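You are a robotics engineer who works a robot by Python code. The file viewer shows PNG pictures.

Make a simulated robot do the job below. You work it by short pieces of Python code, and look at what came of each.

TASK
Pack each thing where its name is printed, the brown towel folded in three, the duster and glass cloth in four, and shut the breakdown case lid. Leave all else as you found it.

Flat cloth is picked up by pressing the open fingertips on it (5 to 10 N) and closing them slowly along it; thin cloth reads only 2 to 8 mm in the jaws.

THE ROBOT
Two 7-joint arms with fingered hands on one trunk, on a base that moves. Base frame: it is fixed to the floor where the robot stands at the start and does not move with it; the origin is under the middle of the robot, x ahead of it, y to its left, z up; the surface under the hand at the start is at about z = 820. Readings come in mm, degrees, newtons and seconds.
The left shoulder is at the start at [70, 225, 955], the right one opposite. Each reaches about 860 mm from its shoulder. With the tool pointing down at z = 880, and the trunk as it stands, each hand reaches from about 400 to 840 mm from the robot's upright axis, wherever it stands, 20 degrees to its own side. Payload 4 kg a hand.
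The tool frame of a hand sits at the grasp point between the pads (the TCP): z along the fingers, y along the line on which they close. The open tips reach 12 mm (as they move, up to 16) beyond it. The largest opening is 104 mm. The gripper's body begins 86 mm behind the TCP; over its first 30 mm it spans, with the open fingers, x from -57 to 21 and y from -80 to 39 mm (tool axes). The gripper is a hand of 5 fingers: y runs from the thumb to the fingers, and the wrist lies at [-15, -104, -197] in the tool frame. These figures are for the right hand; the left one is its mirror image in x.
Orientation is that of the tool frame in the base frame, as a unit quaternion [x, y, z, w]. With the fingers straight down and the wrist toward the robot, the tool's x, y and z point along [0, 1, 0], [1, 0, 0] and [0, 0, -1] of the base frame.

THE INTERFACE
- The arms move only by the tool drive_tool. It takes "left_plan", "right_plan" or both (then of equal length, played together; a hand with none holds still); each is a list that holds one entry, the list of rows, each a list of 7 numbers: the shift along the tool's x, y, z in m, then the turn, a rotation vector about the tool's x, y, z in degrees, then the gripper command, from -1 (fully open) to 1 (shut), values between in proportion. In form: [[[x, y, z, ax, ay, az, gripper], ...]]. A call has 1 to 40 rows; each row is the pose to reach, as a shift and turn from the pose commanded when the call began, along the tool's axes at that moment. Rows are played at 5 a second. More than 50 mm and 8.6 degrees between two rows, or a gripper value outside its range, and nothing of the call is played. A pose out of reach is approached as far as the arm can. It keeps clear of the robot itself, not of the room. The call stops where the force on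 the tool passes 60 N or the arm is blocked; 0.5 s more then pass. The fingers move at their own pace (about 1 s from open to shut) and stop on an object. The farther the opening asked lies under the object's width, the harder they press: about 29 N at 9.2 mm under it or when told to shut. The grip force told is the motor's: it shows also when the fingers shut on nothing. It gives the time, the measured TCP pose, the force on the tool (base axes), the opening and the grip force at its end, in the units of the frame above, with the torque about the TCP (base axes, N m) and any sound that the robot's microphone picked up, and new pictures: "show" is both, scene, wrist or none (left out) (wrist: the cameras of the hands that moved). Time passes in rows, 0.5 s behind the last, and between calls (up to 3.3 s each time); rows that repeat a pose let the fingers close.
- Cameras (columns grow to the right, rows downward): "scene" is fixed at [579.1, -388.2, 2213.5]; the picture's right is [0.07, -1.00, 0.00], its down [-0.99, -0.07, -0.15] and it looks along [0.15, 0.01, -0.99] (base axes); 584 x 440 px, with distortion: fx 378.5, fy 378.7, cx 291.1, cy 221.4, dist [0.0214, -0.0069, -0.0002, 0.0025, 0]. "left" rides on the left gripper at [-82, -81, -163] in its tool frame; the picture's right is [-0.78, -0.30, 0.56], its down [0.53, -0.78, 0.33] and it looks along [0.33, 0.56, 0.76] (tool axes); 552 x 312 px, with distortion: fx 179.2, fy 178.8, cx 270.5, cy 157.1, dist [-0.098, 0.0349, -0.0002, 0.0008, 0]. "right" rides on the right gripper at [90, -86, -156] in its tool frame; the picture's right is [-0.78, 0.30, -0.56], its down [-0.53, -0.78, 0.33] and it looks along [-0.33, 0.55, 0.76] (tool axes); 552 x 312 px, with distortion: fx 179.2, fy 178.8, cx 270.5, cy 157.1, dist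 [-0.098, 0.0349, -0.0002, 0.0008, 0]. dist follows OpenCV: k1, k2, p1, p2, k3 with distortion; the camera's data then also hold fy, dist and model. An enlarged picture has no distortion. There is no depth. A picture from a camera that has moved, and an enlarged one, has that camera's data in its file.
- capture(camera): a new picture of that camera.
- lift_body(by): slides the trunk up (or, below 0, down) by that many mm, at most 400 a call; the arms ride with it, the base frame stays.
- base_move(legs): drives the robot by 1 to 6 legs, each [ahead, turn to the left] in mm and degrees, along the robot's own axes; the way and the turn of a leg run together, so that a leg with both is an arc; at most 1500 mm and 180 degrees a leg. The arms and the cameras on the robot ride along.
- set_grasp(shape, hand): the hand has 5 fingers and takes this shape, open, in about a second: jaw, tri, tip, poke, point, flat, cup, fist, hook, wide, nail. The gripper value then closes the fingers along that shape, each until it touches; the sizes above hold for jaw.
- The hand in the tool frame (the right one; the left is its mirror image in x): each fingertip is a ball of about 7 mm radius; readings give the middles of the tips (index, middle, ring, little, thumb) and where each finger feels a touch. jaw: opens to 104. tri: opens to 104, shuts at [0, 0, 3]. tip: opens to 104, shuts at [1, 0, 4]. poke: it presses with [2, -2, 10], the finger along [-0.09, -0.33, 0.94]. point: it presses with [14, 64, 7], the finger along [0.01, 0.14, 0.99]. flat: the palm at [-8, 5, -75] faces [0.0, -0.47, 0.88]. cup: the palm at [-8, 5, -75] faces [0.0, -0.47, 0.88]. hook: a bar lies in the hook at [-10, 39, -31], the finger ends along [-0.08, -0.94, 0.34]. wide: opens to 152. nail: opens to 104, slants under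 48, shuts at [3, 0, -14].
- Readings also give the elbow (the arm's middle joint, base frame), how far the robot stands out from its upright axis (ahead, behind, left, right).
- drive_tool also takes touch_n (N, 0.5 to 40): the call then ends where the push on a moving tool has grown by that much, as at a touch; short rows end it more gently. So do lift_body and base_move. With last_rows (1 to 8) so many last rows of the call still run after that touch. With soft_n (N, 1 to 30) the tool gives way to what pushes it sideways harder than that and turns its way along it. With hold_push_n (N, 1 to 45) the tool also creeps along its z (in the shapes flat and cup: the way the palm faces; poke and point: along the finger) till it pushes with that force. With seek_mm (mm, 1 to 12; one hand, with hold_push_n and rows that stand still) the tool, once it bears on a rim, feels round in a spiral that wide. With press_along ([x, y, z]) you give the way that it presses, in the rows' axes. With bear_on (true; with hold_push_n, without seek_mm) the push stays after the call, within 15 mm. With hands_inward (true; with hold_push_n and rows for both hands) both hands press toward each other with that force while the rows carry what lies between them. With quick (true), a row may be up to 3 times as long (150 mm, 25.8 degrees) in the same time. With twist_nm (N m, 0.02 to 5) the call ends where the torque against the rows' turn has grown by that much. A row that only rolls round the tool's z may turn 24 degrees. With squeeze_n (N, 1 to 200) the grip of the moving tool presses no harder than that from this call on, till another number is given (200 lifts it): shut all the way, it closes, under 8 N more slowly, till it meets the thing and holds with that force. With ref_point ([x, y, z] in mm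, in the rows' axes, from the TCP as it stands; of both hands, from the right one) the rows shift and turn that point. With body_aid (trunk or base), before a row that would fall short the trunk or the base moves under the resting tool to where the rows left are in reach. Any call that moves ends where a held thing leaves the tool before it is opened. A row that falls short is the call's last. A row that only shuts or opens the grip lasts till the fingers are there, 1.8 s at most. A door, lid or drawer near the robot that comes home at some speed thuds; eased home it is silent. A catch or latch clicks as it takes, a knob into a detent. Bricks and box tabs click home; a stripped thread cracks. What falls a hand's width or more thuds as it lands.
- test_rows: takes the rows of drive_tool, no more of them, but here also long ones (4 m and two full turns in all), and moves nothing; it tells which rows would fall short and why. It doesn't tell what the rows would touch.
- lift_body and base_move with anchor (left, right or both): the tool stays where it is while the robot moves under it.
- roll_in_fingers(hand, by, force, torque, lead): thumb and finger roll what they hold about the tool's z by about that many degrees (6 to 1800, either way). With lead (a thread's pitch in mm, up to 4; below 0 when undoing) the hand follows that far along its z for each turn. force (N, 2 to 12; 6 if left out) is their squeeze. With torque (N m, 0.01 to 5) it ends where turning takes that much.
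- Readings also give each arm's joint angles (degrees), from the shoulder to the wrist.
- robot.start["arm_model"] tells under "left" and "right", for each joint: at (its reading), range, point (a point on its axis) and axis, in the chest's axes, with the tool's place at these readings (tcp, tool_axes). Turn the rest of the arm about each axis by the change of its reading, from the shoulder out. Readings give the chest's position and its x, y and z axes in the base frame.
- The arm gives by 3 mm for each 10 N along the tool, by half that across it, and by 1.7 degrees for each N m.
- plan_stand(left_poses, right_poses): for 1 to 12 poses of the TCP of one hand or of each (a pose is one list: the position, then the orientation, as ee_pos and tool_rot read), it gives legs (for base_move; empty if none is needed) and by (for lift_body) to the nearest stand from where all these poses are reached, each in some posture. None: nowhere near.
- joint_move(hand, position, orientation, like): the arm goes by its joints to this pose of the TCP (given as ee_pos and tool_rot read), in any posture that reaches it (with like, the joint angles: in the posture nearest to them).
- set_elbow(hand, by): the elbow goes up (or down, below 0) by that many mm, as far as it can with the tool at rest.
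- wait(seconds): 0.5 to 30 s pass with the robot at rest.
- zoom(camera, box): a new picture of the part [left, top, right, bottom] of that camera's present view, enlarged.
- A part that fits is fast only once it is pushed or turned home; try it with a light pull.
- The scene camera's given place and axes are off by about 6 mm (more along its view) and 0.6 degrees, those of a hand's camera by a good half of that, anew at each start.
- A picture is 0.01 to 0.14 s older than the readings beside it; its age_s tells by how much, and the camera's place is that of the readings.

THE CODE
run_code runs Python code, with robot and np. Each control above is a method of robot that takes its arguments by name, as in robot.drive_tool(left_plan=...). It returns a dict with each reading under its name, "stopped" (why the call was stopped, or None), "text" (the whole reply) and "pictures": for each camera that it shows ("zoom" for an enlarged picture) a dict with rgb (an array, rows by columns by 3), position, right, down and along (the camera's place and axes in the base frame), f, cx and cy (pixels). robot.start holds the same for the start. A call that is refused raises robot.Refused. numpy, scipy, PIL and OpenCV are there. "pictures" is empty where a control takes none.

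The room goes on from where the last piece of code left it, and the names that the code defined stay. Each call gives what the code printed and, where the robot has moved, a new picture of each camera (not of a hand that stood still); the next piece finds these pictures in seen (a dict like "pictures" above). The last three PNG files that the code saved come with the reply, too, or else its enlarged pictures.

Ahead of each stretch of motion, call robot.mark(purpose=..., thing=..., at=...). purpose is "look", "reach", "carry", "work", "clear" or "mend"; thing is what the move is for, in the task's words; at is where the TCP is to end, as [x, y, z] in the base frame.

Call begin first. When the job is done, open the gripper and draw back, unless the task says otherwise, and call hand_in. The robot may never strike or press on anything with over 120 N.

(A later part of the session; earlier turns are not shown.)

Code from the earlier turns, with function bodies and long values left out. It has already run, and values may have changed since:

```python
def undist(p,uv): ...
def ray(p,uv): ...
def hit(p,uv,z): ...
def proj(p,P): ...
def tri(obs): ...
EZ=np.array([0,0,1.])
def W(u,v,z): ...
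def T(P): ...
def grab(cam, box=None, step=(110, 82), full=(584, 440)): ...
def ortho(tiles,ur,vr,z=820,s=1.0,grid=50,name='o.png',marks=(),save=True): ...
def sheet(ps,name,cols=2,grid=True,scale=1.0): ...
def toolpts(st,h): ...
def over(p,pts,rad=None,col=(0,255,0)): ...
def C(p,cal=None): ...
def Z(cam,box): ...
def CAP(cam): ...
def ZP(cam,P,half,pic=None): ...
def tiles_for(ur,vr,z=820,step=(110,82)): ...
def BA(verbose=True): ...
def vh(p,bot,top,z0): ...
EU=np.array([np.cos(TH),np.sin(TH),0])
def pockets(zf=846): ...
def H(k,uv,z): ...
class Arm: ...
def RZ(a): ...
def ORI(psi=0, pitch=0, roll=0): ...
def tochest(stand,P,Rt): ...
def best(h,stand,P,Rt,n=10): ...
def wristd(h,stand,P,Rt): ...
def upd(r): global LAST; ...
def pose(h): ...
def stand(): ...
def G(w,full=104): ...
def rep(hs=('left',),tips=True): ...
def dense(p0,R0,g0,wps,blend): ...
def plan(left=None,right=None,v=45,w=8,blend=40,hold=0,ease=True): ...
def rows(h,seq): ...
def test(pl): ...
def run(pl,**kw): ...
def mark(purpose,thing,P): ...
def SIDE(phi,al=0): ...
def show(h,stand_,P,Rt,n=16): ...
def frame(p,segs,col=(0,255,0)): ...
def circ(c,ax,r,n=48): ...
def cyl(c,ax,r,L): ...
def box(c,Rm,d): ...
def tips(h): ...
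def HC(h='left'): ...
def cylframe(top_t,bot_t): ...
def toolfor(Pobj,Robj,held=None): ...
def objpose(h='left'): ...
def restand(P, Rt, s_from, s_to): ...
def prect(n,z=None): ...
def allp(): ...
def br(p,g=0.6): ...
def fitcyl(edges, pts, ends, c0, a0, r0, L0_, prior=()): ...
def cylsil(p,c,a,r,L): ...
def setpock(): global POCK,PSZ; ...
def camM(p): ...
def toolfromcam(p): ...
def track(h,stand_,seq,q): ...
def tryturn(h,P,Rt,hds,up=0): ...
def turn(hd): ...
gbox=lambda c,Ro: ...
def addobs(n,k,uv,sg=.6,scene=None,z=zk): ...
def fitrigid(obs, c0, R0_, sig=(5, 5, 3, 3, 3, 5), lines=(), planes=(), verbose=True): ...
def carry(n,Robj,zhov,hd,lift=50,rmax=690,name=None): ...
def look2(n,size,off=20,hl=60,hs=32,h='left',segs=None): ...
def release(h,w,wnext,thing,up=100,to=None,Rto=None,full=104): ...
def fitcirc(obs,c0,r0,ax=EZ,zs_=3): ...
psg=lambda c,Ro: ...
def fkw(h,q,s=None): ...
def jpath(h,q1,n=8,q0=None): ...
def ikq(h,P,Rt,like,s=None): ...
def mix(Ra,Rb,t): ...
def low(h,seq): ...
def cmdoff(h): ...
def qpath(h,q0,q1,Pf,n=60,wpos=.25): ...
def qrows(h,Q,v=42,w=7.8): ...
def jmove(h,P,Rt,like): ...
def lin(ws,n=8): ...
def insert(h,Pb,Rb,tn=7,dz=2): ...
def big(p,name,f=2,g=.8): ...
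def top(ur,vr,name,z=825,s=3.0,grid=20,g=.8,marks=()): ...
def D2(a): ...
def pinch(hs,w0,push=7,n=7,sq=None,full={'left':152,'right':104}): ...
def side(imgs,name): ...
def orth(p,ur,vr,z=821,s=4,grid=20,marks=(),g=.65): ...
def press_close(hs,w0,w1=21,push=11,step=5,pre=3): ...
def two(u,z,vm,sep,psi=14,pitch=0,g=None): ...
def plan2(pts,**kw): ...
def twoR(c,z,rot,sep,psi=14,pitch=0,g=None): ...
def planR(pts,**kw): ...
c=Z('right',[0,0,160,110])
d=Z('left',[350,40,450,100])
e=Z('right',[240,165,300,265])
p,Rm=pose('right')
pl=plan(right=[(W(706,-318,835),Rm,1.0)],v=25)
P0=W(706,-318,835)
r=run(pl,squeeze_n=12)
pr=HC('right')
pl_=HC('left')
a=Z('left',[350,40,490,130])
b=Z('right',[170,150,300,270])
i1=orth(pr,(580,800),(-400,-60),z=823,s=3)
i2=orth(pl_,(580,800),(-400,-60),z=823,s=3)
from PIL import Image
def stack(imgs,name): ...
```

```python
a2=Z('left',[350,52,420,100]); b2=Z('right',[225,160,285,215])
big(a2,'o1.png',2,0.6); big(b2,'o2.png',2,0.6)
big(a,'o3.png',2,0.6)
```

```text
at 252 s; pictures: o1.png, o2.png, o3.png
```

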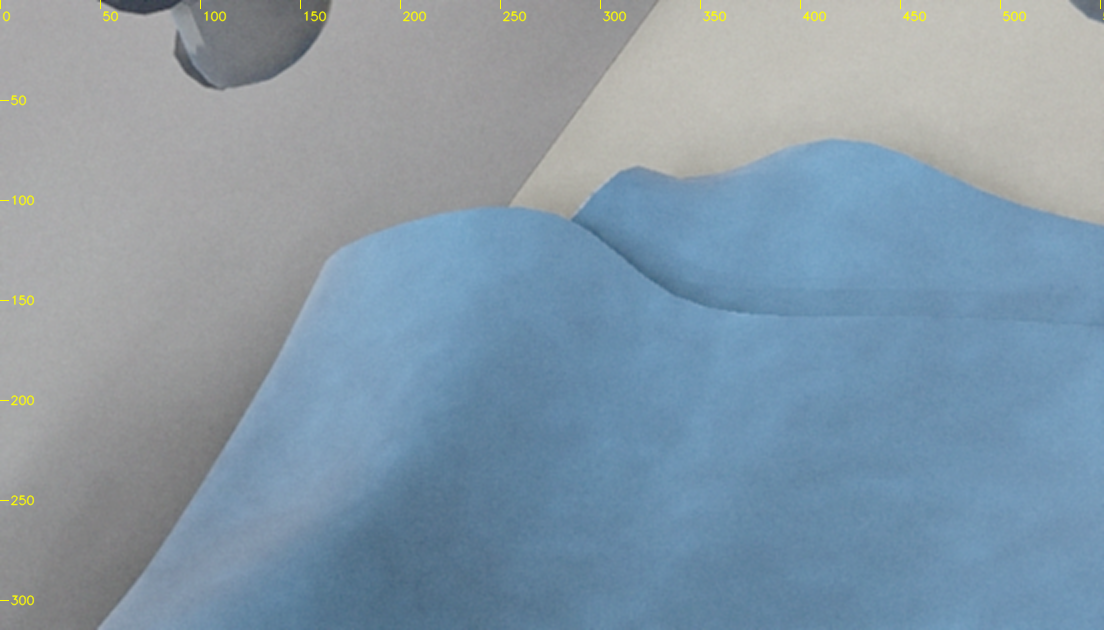

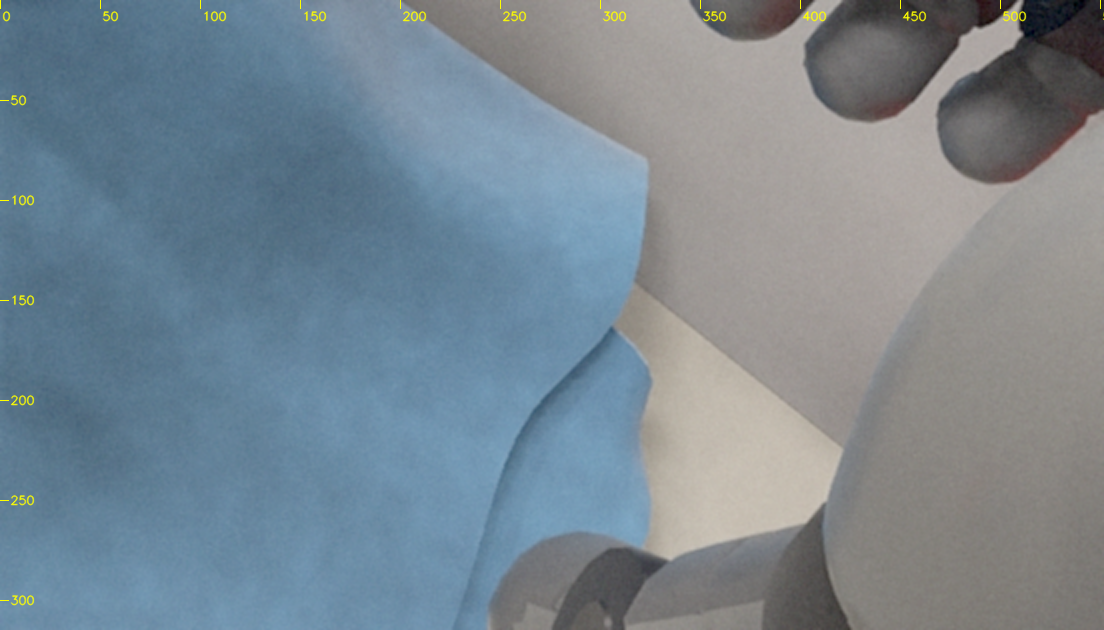

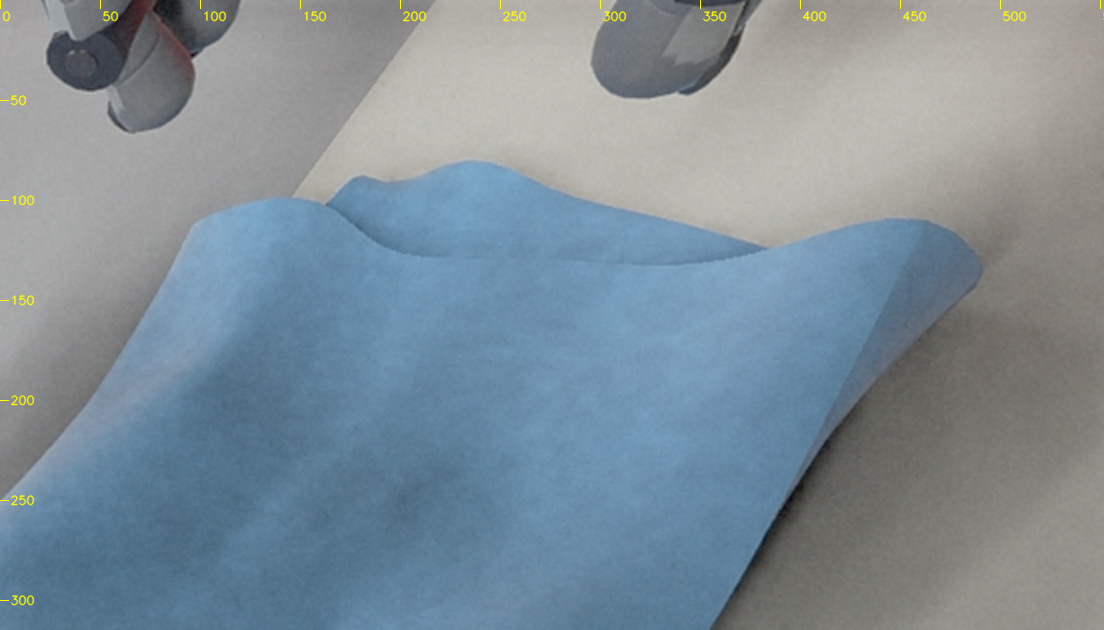

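```python
def T3(obs):
    P,e=tri(obs);return np.round(T(P),1),e
print('top corner',T3([(a2,(165,127)),(b2,(323,80))]))
print('bottom corner',T3([(a2,(318,83)),(b2,(325,190))]))
print('fold end',T3([(a,(490,135)),(b,(265,273))]))
print('fold top',T3([(a,(457,110)),(b,(281,254))]))
s1=ZP('scene',W(720,-200,825),200)
big(s1,'o1.png',2,0.7)
c=Z('right',[20,0,200,120]); d=Z('left',[230,140,350,250])
big(c,'o2.png',2,0.6); big(d,'o3.png',2,0.6)
```

```text
top corner (array([ 740.3, -335.9,  830.8]), array([0.3, 0.3]))
bottom corner (array([ 710.9, -349.7,  835.5]), array([0.3, 0.3]))
fold end (array([ 614.4, -348.3,  832.9]), array([0.1, 0.1]))
fold top (array([ 623.8, -346.4,  844.4]), array([0.7, 0.7]))
at 252 s; pictures: o1.png, o2.png, o3.png
```

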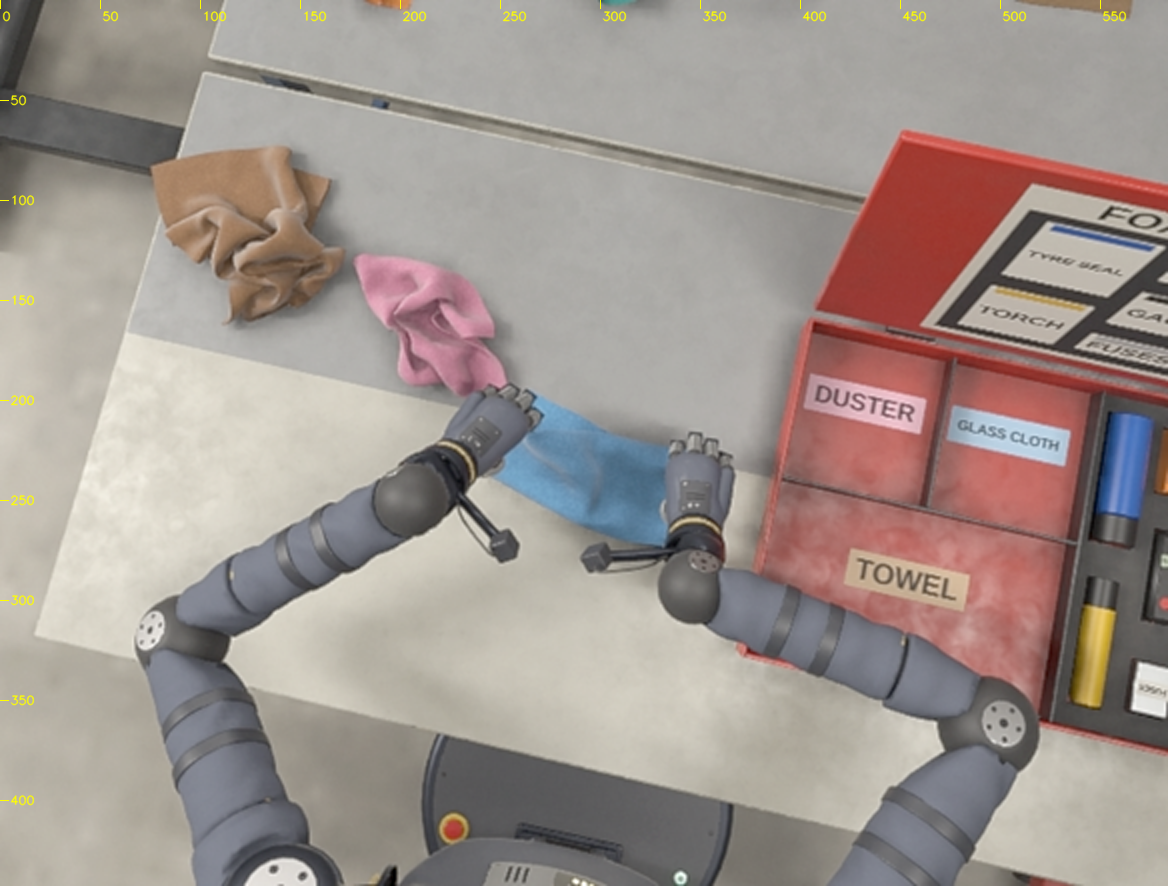

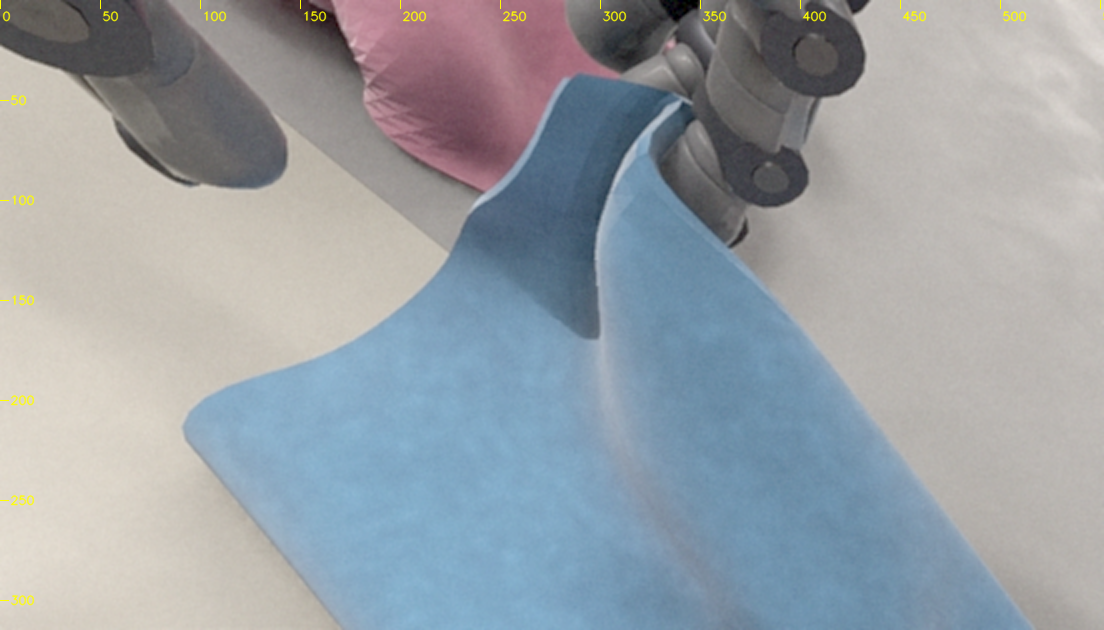

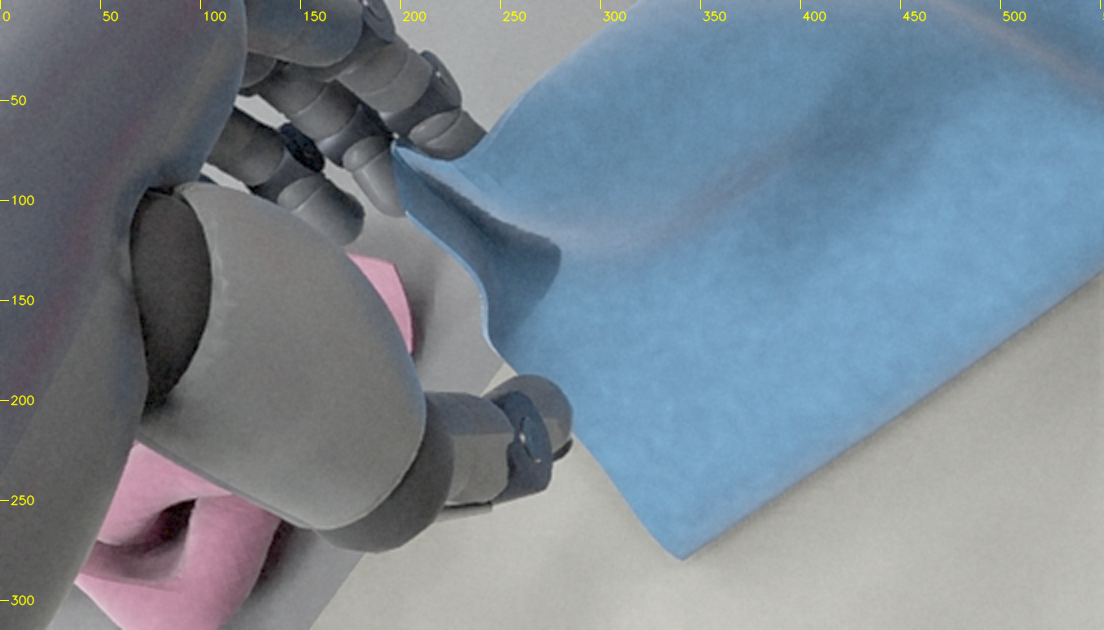

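```python
Rm=ORI(2,0.5)
mark('mend','glass cloth',W(734,-318,832))
pl=plan(right=[(W(734,-318,862),Rm,G(24)),(W(734,-318,835),Rm,G(24))],v=[35,20],blend=15)
r=test(pl)
assert 'every row' in r['text']
run(pl)
rep(['right'],True)
a2=Z('left',[330,45,430,110]); b2=Z('right',[220,140,320,230])
r=press_close(['right'],24,6,push=8,step=4.5,pre=3)
rep(['right'],True)
a3=Z('left',[330,45,430,110]); b3=Z('right',[220,140,320,230])
sheet([br(a2,0.6) if False else a2,b2,a3,b3],'o1.png',cols=2)
```

```text
5 rows: every row is in reach
right fingertips at the last pose, as now bent (base frame): [[708.0, -431.0, 831.0], [706.0, -448.0, 831.0], [704.0, -465.0, 835.0], [704.0, -480.0, 847.0], [637.0, -428.0, 831.0]]
t 253.3 stopped: None stand [160.9, -278.4, 1.0, 1185.0]
right uvz [ 734.  -317.7  834.6] psi 1.9 z [0.0, 0.0, -1.0] F [0.4 0.1 0.1] w 26.0 gf 5.9 q [71, 26, -93, 97, 34, -72, 80] elb [525.0, -624.0, 1084.0]
   tips [[6.6, 15.4, 3.2], [-11.6, 19.4, 2.6], [-27.7, 16.5, 1.2], [-42.7, 17.5, -12.1], [0.0, -15.8, 2.5]]
    right joints allow a turn about the tool's z of [130.0, -160.0]
t 255.6 stopped: None stand [159.9, -278.4, 1.0, 1185.0]
right uvz [ 734.8 -317.4  830.5] psi 1.8 z [0.01, 0.01, -1.0] F [ 0.4 -0.4  7.4] w 8.1 gf 10.1 q [70, 26, -93, 96, 34, -71, 81] elb [524.0, -624.0, 1081.0]
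   tips [[6.0, 8.6, 3.4], [-10.9, 9.0, 3.4], [-27.2, 7.9, 0.9], [-43.1, 10.2, -12.1], [1.2, -1.2, -1.3]]
    left_mean force [1.62, -2.29, 2.8]
    right_mean force [-0.42, 0.02, 5.83]
    right joints allow a turn about the tool's z of [130.0, -150.0]
at 256 s; pictures: scene, right, o1.png
```

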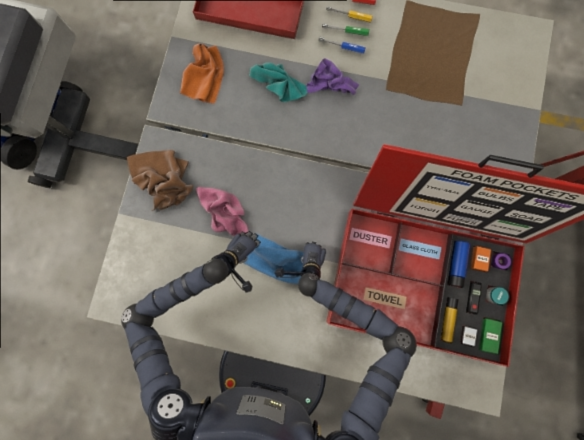

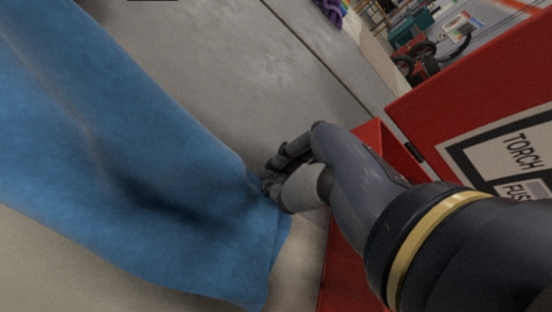

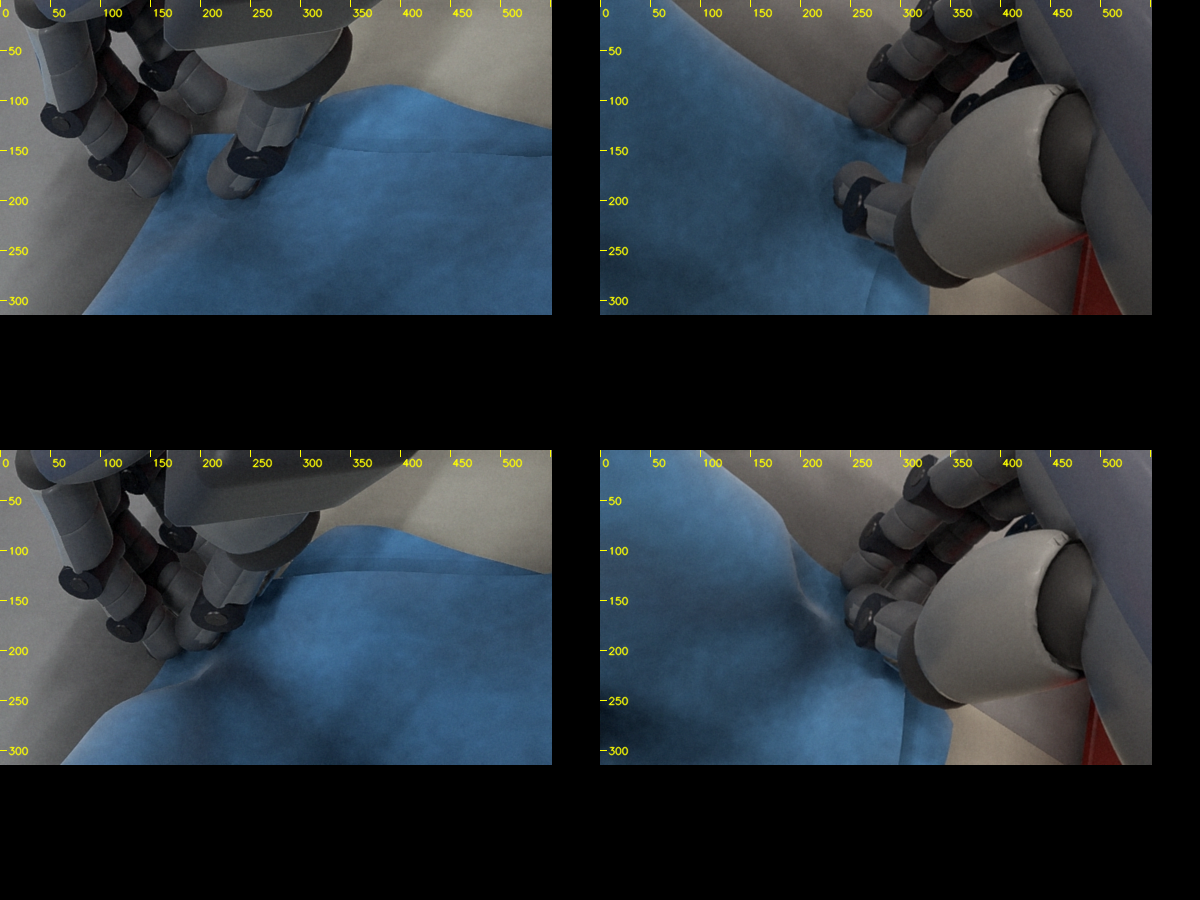

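```python
a4=Z('left',[345,65,395,100]); b4=Z('right',[245,165,295,205])
big(a4,'o1.png',2,0.5); big(b4,'o2.png',2,0.5)
pl_=HC('left');big(pl_,'o3.png',2,0.7)
```

```text
at 256 s; pictures: o1.png, o2.png, o3.png
```

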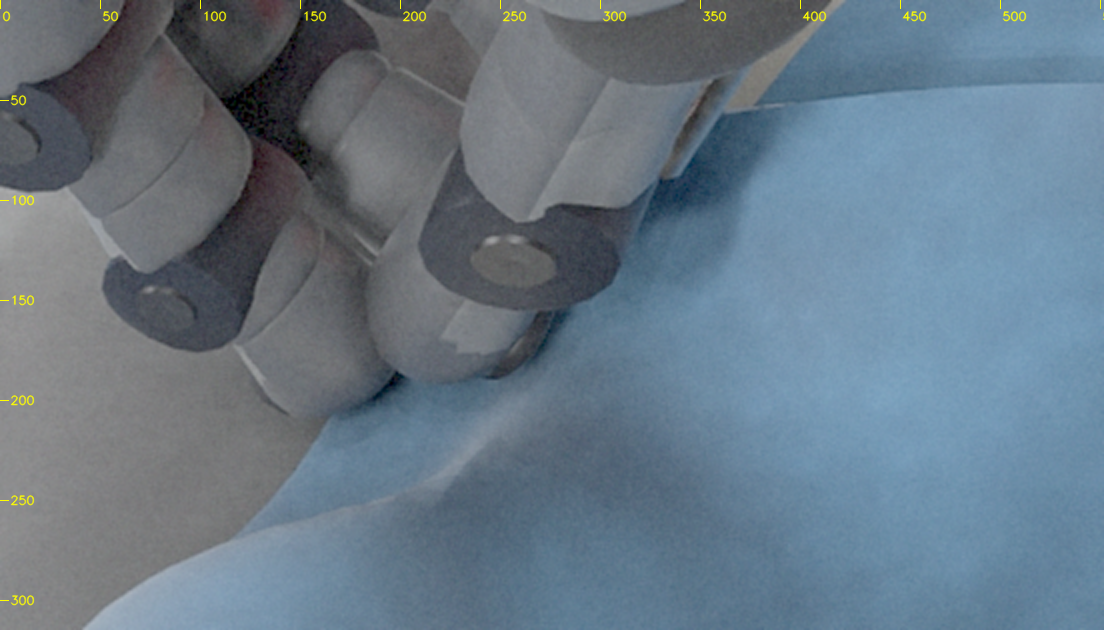

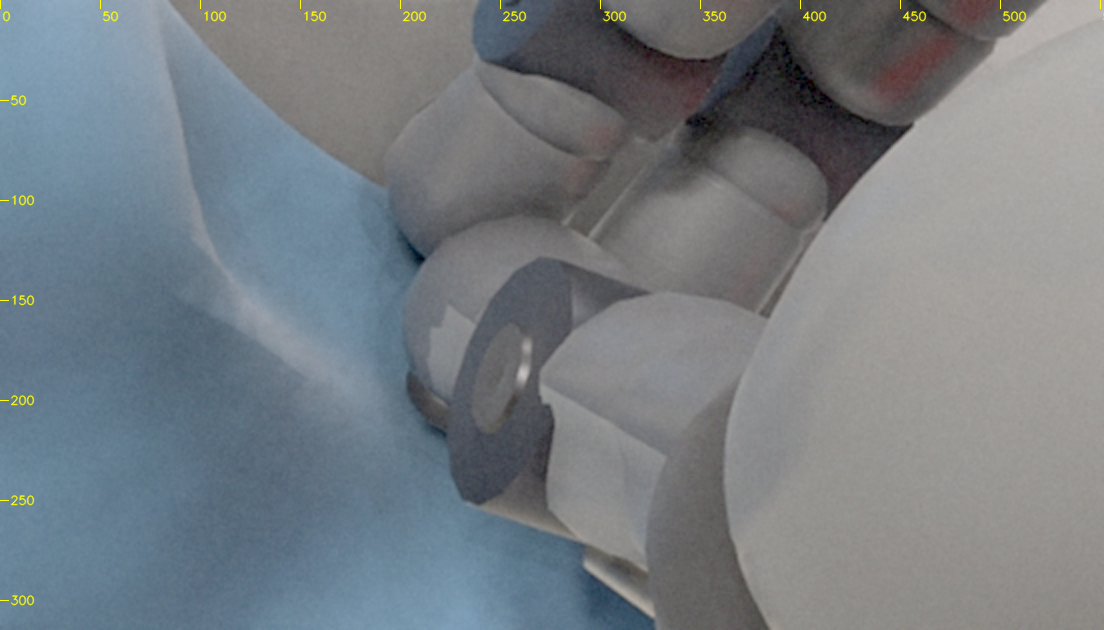

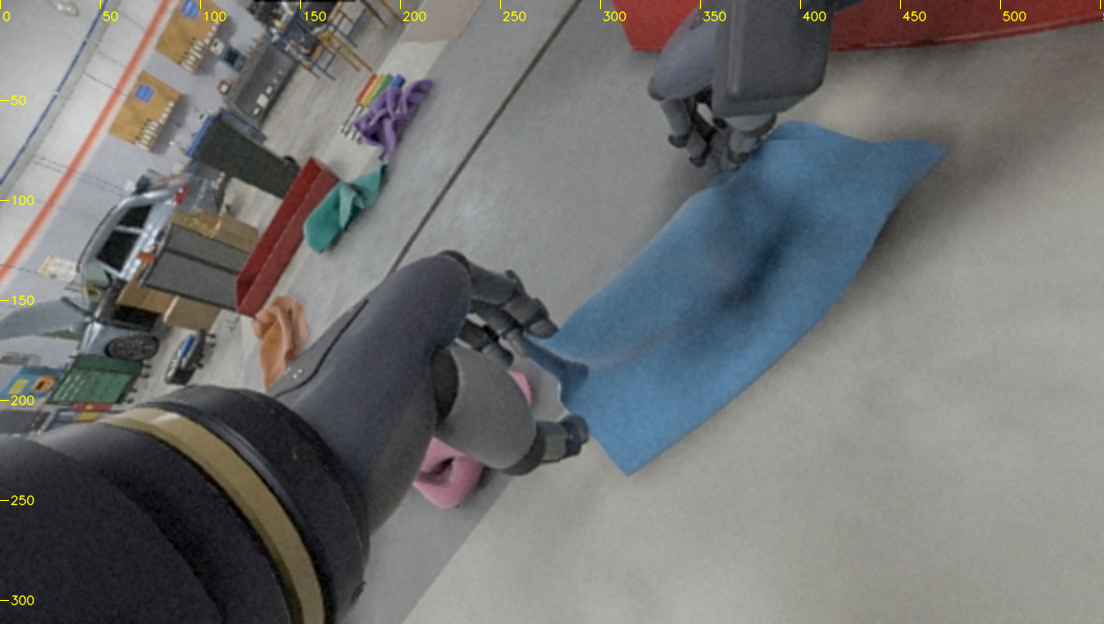

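```python
p,Rm=pose('right')
R2=ORI(0,-25)
mark('mend','glass cloth',W(752,-305,862))
pl=plan(right=[(p+EZ*22,Rm,G(10)),(W(752,-305,865),R2,G(36))],v=[20,30],blend=10)
r=test(pl)
assert 'every row' in r['text']
run(pl)
rep(['right'],True)
a2=Z('left',[300,35,440,130]); b2=Z('right',[150,100,330,260])
big(a2,'o1.png',2,0.55); big(b2,'o2.png',2,0.55)
top((600,820),(-400,-80),'o3.png',z=825,s=3)
```

```text
6 rows: every row is in reach
right fingertips at the last pose, as now bent (base frame): [[699.0, -418.0, 854.0], [697.0, -435.0, 854.0], [692.0, -451.0, 857.0], [696.0, -467.0, 868.0], [690.0, -421.0, 861.0]]
t 257.9 stopped: None stand [161.1, -278.2, 1.0, 1185.0]
right uvz [ 751.6 -305.   860. ] psi -0.1 z [-0.43, -0.0, -0.9] F [-1.1  0.9 -0.9] w 35.6 gf 0.1 q [75, 15, -84, 70, 66, -80, 56] elb [549.0, -563.0, 1105.0]
   tips [[6.6, 24.6, 4.2], [-10.6, 24.9, 4.1], [-27.5, 25.4, 0.8], [-43.5, 26.7, -12.4], [-0.5, -26.2, 2.7]]
    right joints allow a turn about the tool's z of [70.0, -90.0]
at 258 s; pictures: scene, right, o1.png, o2.png, o3.png
```

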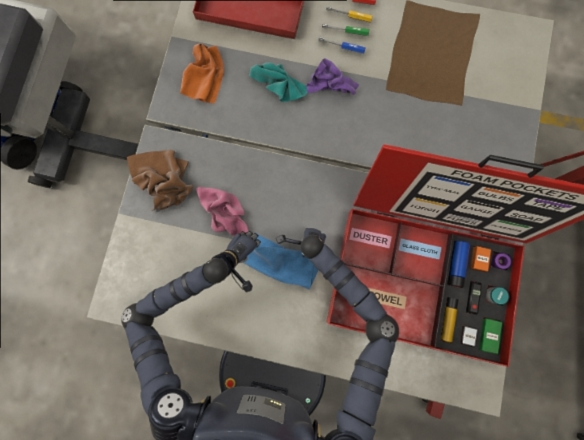

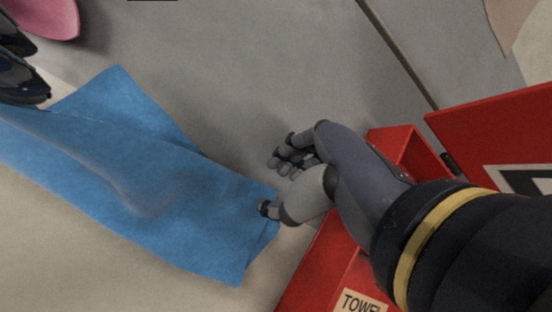

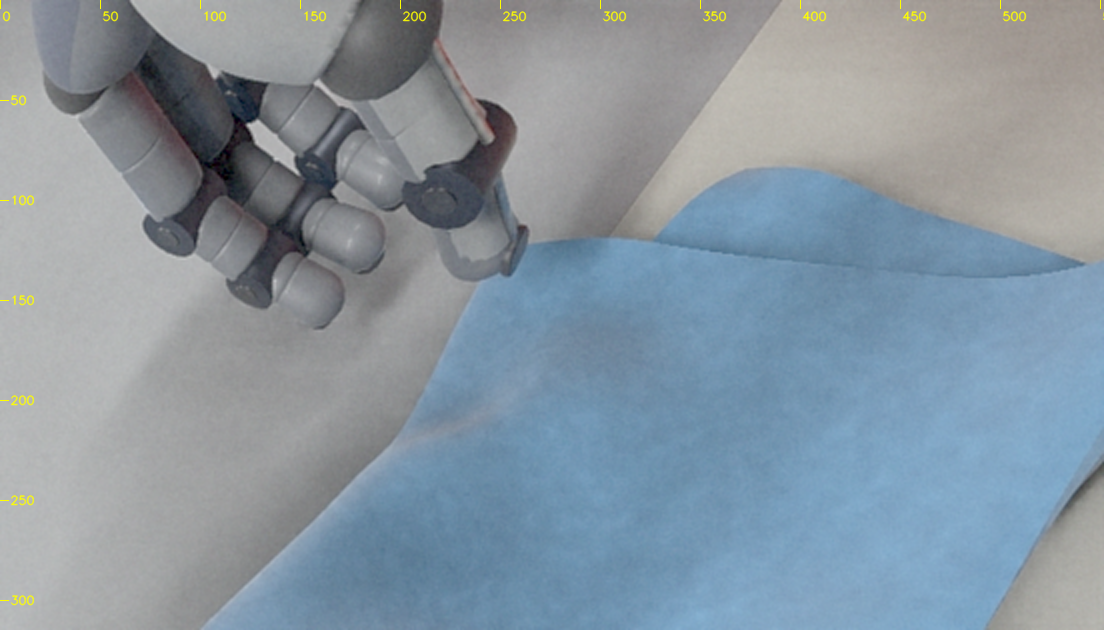

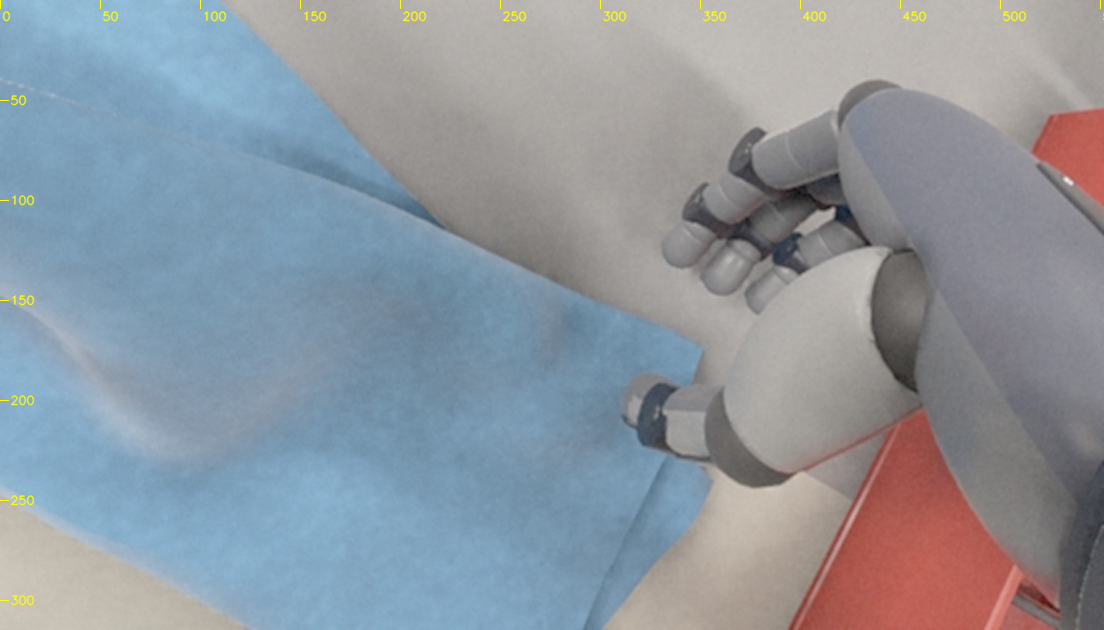

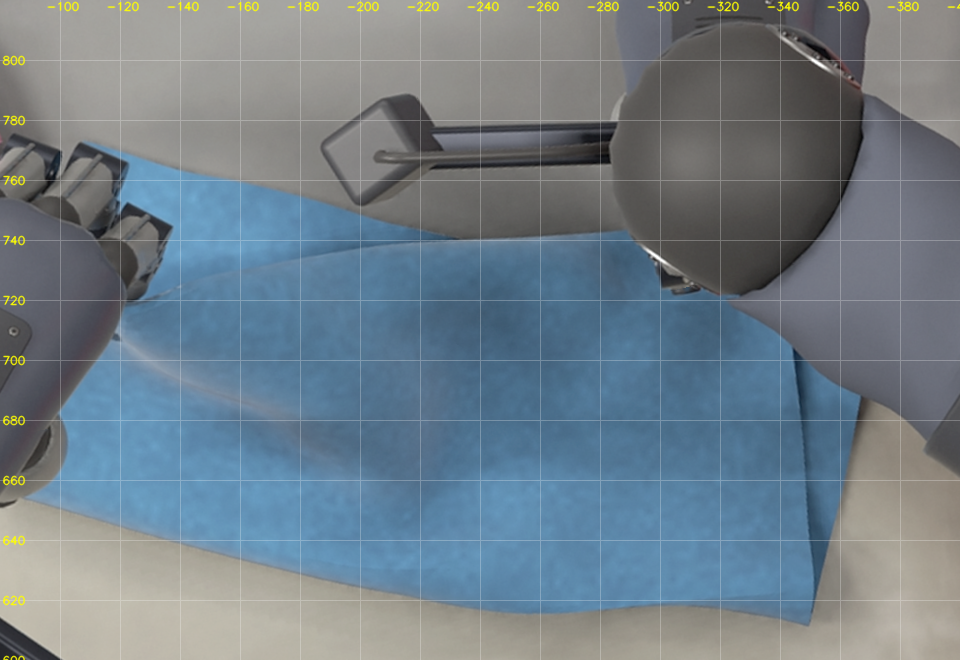

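```python
def Th(p,uv,z): return np.round(T(hit(p,uv,z)),1)
print('top corner',Th(b2,(351,173),822),Th(b2,(351,173),826))
print('bottom corner',Th(b2,(356,240),824),Th(b2,(356,240),832))
# edge curves: right cam polyline vs left cam polyline
er=[(351,173),(325,162),(300,151),(280,143),(250,127),(222,114),(175,94),(125,79),(50,55)]
el=[(240,140),(225,168),(212,195),(198,222),(175,243),(150,268),(125,292),(102,314)]
def poly_depth(pa,ea,pb,eb,zs_=np.arange(818,920,.5)):
    eb=np.array(eb,float);out=[]
    dd=np.r_[0,np.cumsum(np.linalg.norm(np.diff(eb,axis=0),axis=1))];s=np.linspace(0,dd[-1],400);E=np.c_[np.interp(s,dd,eb[:,0]),np.interp(s,dd,eb[:,1])]
    for uv in ea:
        best=None
        for z in zs_:
            P=hit(pa,uv,z);q=np.array(proj(pb,P)).ravel()[:2];d=np.min(np.linalg.norm(E-q,axis=1))
            if best is None or d<best[0]: best=(d,T(P))
        out.append(best);print(uv,np.round(best[1],1),round(best[0],1))
poly_depth(b2,er,a2,el)
pr=HC('right')
for uv in [(120,64),(238,287),(279,224)]: print(uv,Th(pr,uv,822))
```

```text
top corner [ 749.7 -336.9  822. ] [ 749.6 -334.8  826. ]
bottom corner [ 709.4 -367.4  824. ] [ 710.6 -362.1  832. ]
(351, 173) [ 749.6 -334.5  826.5] 14.2
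(325, 162) [ 746.6 -312.4  826.5] 0.3
(300, 151) [ 744.1 -293.2  824. ] 0.3
(280, 143) [ 741.7 -277.9  825. ] 0.3
(250, 127) [ 740.7 -253.8  835. ] 0.1
(222, 114) [ 738.9 -235.   843.5] 0.3
(175, 94) [ 735.7 -209.5  856.5] 0.2
(125, 79) [ 731.  -190.8  875.5] 34.7
(50, 55) [ 727.1 -172.4  899.5] 80.2
(120, 64) [ 773.  -108.3  822. ]
(238, 287) [ 610.  -359.1  822. ]
(279, 224) [ 710.2 -365.5  822. ]
at 258 s; pictures: none, as the robot has not moved
```

```python
R2=ORI(88,1.0)
mark('mend','glass cloth',W(737,-317,832))
pl=plan(right=[(W(742,-315,868),ORI(60,-4),G(50)),(W(737,-317,855),R2,G(50)),(W(737,-317,836),R2,G(50))],v=[35,30,15],blend=10)
r=test(pl)
assert 'every row' in r['text']
run(pl)
rep(['right'],True)
a2=Z('left',[310,40,430,120]); b2=Z('right',[190,120,340,250])
sheet([a2,b2],'o1.png',cols=2)
big(b2,'o2.png',2,0.55)
```

```text
14 rows: every row is in reach
right fingertips at the last pose, as now bent (base frame): [[675.0, -407.0, 833.0], [691.0, -410.0, 833.0], [708.0, -413.0, 836.0], [723.0, -414.0, 849.0], [671.0, -458.0, 833.0]]
t 261.0 stopped: None stand [161.0, -278.3, 1.0, 1183.8]
right uvz [ 736.9 -317.7  836.1] psi 88.2 z [0.0, 0.02, -1.0] F [0.9 0.1 2.6] w 49.0 gf 0.1 q [66, 27, -76, 72, 98, -60, -53] elb [514.0, -629.0, 1062.0]
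   tips [[6.0, 32.7, 3.7], [-10.9, 31.6, 4.5], [-27.5, 32.0, 0.3], [-42.6, 35.0, -12.0], [-0.5, -33.1, 2.7]]
    right joints allow a turn about the tool's z of [220.0, -70.0]
at 261 s; pictures: scene, right, o1.png, o2.png
```

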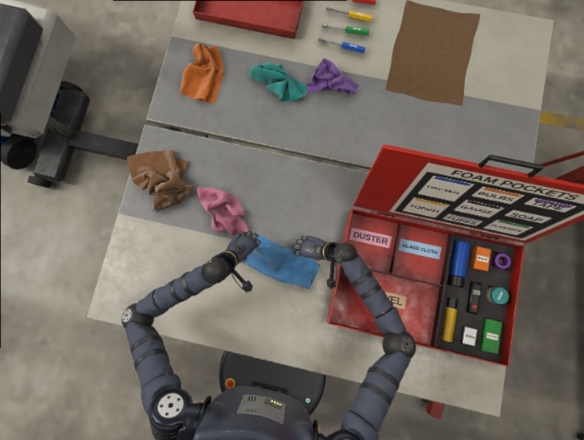

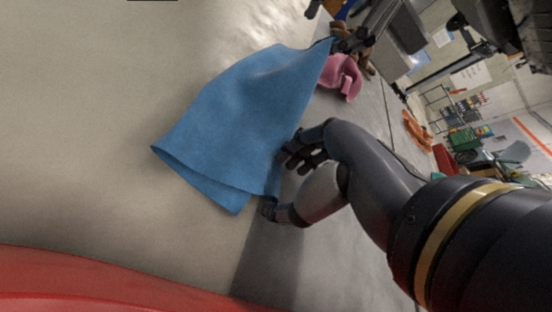

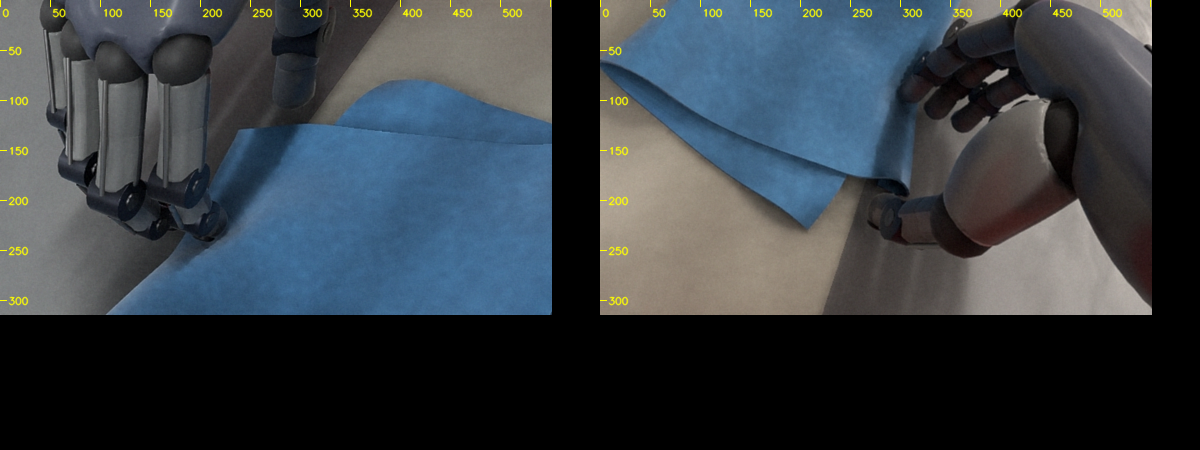

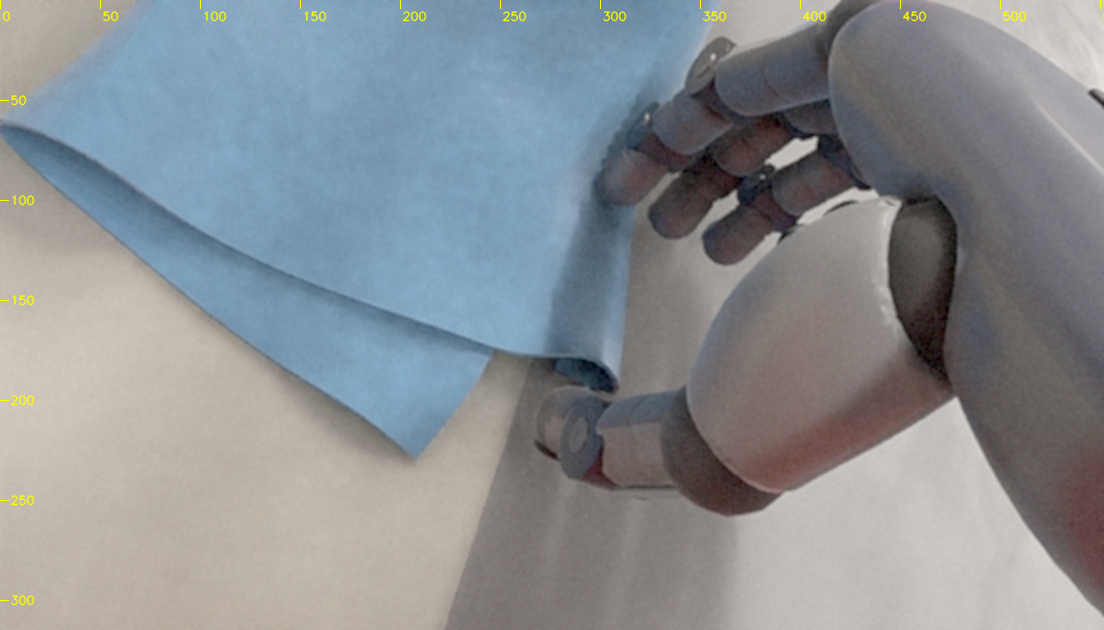

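```python
r=press_close(['right'],50,18,push=9,step=5,pre=3)
rep(['right'],True)
a3=Z('left',[310,40,430,120]); b3=Z('right',[190,120,340,250])
big(a3,'o1.png',2,0.55);big(b3,'o2.png',2,0.55)
```

```text
t 264.7 stopped: None stand [159.9, -278.2, 1.0, 1183.9]
right uvz [ 737.3 -315.5  830.6] psi 88.1 z [0.01, 0.03, -1.0] F [0.8 1.  9.8] w 19.5 gf 9.2 q [65, 26, -76, 71, 98, -59, -54] elb [514.0, -626.0, 1058.0]
   tips [[6.4, 11.7, 1.9], [-10.7, 16.8, 3.0], [-28.2, 13.6, 1.4], [-43.2, 15.5, -12.1], [0.7, -7.0, -0.5]]
    left_mean force [0.83, -1.24, 1.98]
    right_mean force [0.94, 0.25, 6.78]
    right joints allow a turn about the tool's z of [220.0, -60.0]
at 265 s; pictures: scene, right, o1.png, o2.png
```

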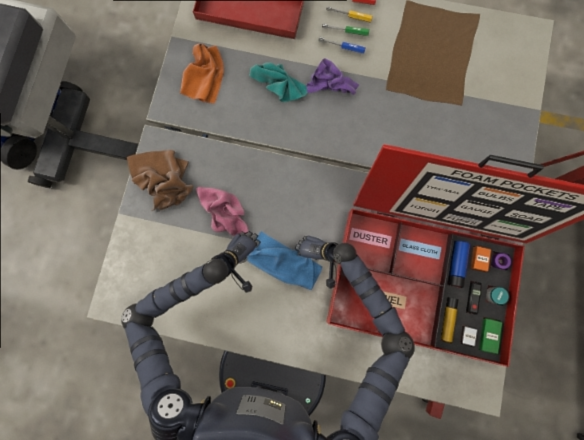

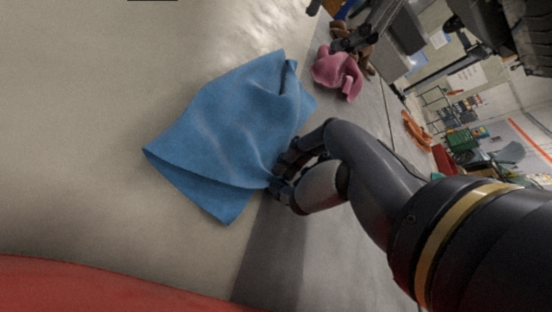

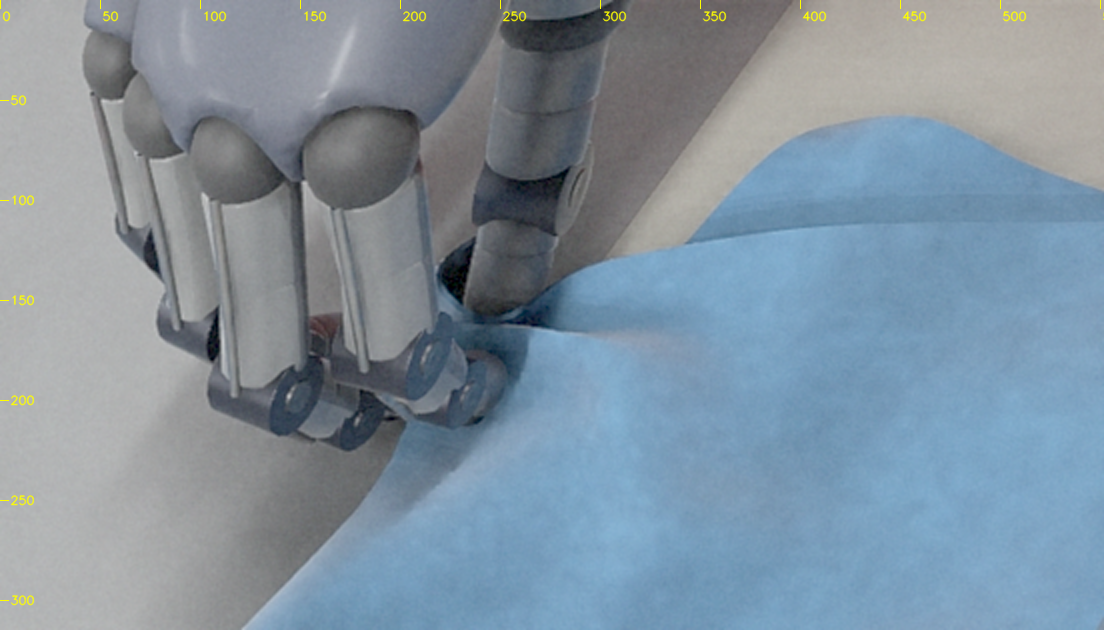

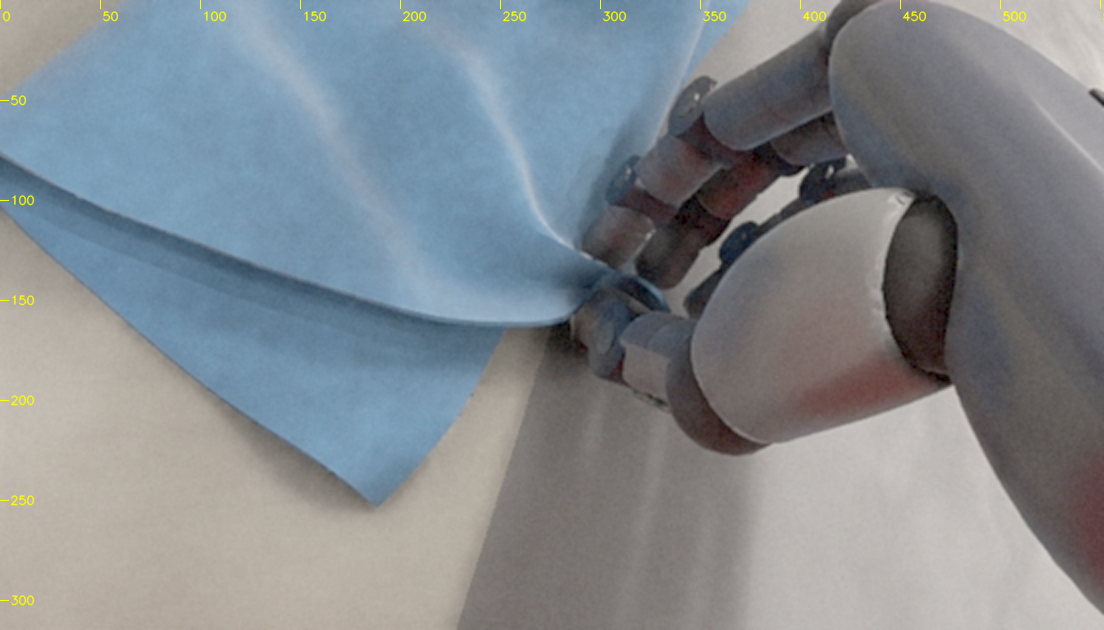

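```python
p,Rm=pose('right')
mark('mend','glass cloth',p+EZ*35)
pl={'right':[(p+EZ*1,Rm,G(12)),(p+EZ*3,Rm,G(5)),(p+EZ*7,Rm,1.0),(p+EZ*12,Rm,1.0),(p+EZ*24-EU*3,Rm,1.0),(p+EZ*38-EU*9,Rm,1.0),(p+EZ*46-EU*16,Rm,1.0)]}
r=run(pl,squeeze_n=12)
rep(['left','right'],True)
pr=HC('right'); pl_=HC('left')
b3=Z('right',[110,20,350,260])
big(b3,'o1.png',2,0.6); big(pl_,'o2.png',2)
top((580,820),(-400,-60),'o3.png',z=823,s=3)
```

```text
t 266.9 stopped: None stand [160.9, -278.3, 1.0, 1183.8]
left uvz [ 697.5 -114.   914.8] psi -25.0 z [-0.0, 0.0, -1.0] F [-0.1 -1.6  2. ] w 43.1 gf 0.0 q [46, 43, -46, 112, 48, -76, 26] elb [413.0, 164.0, 1017.0]
   tips [[-6.4, 29.5, 4.9], [11.0, 28.4, 3.4], [26.7, 29.2, -0.1], [42.2, 31.2, -11.7], [0.2, -30.1, 3.5]]
right uvz [ 721.1 -316.7  871.4] psi 88.1 z [0.0, 0.02, -1.0] F [ 0.8 -1.3  0.8] w 7.8 gf 12.5 q [67, 30, -75, 80, 97, -61, -47] elb [512.0, -645.0, 1075.0]
   tips [[5.6, 10.3, 3.2], [-10.9, 11.7, 2.6], [-28.1, 5.5, 1.4], [-43.1, 7.5, -11.9], [1.6, -5.0, 1.6]]
    right joints allow a turn about the tool's z of [210.0, -120.0]
at 267 s; pictures: scene, right, o1.png, o2.png, o3.png
```

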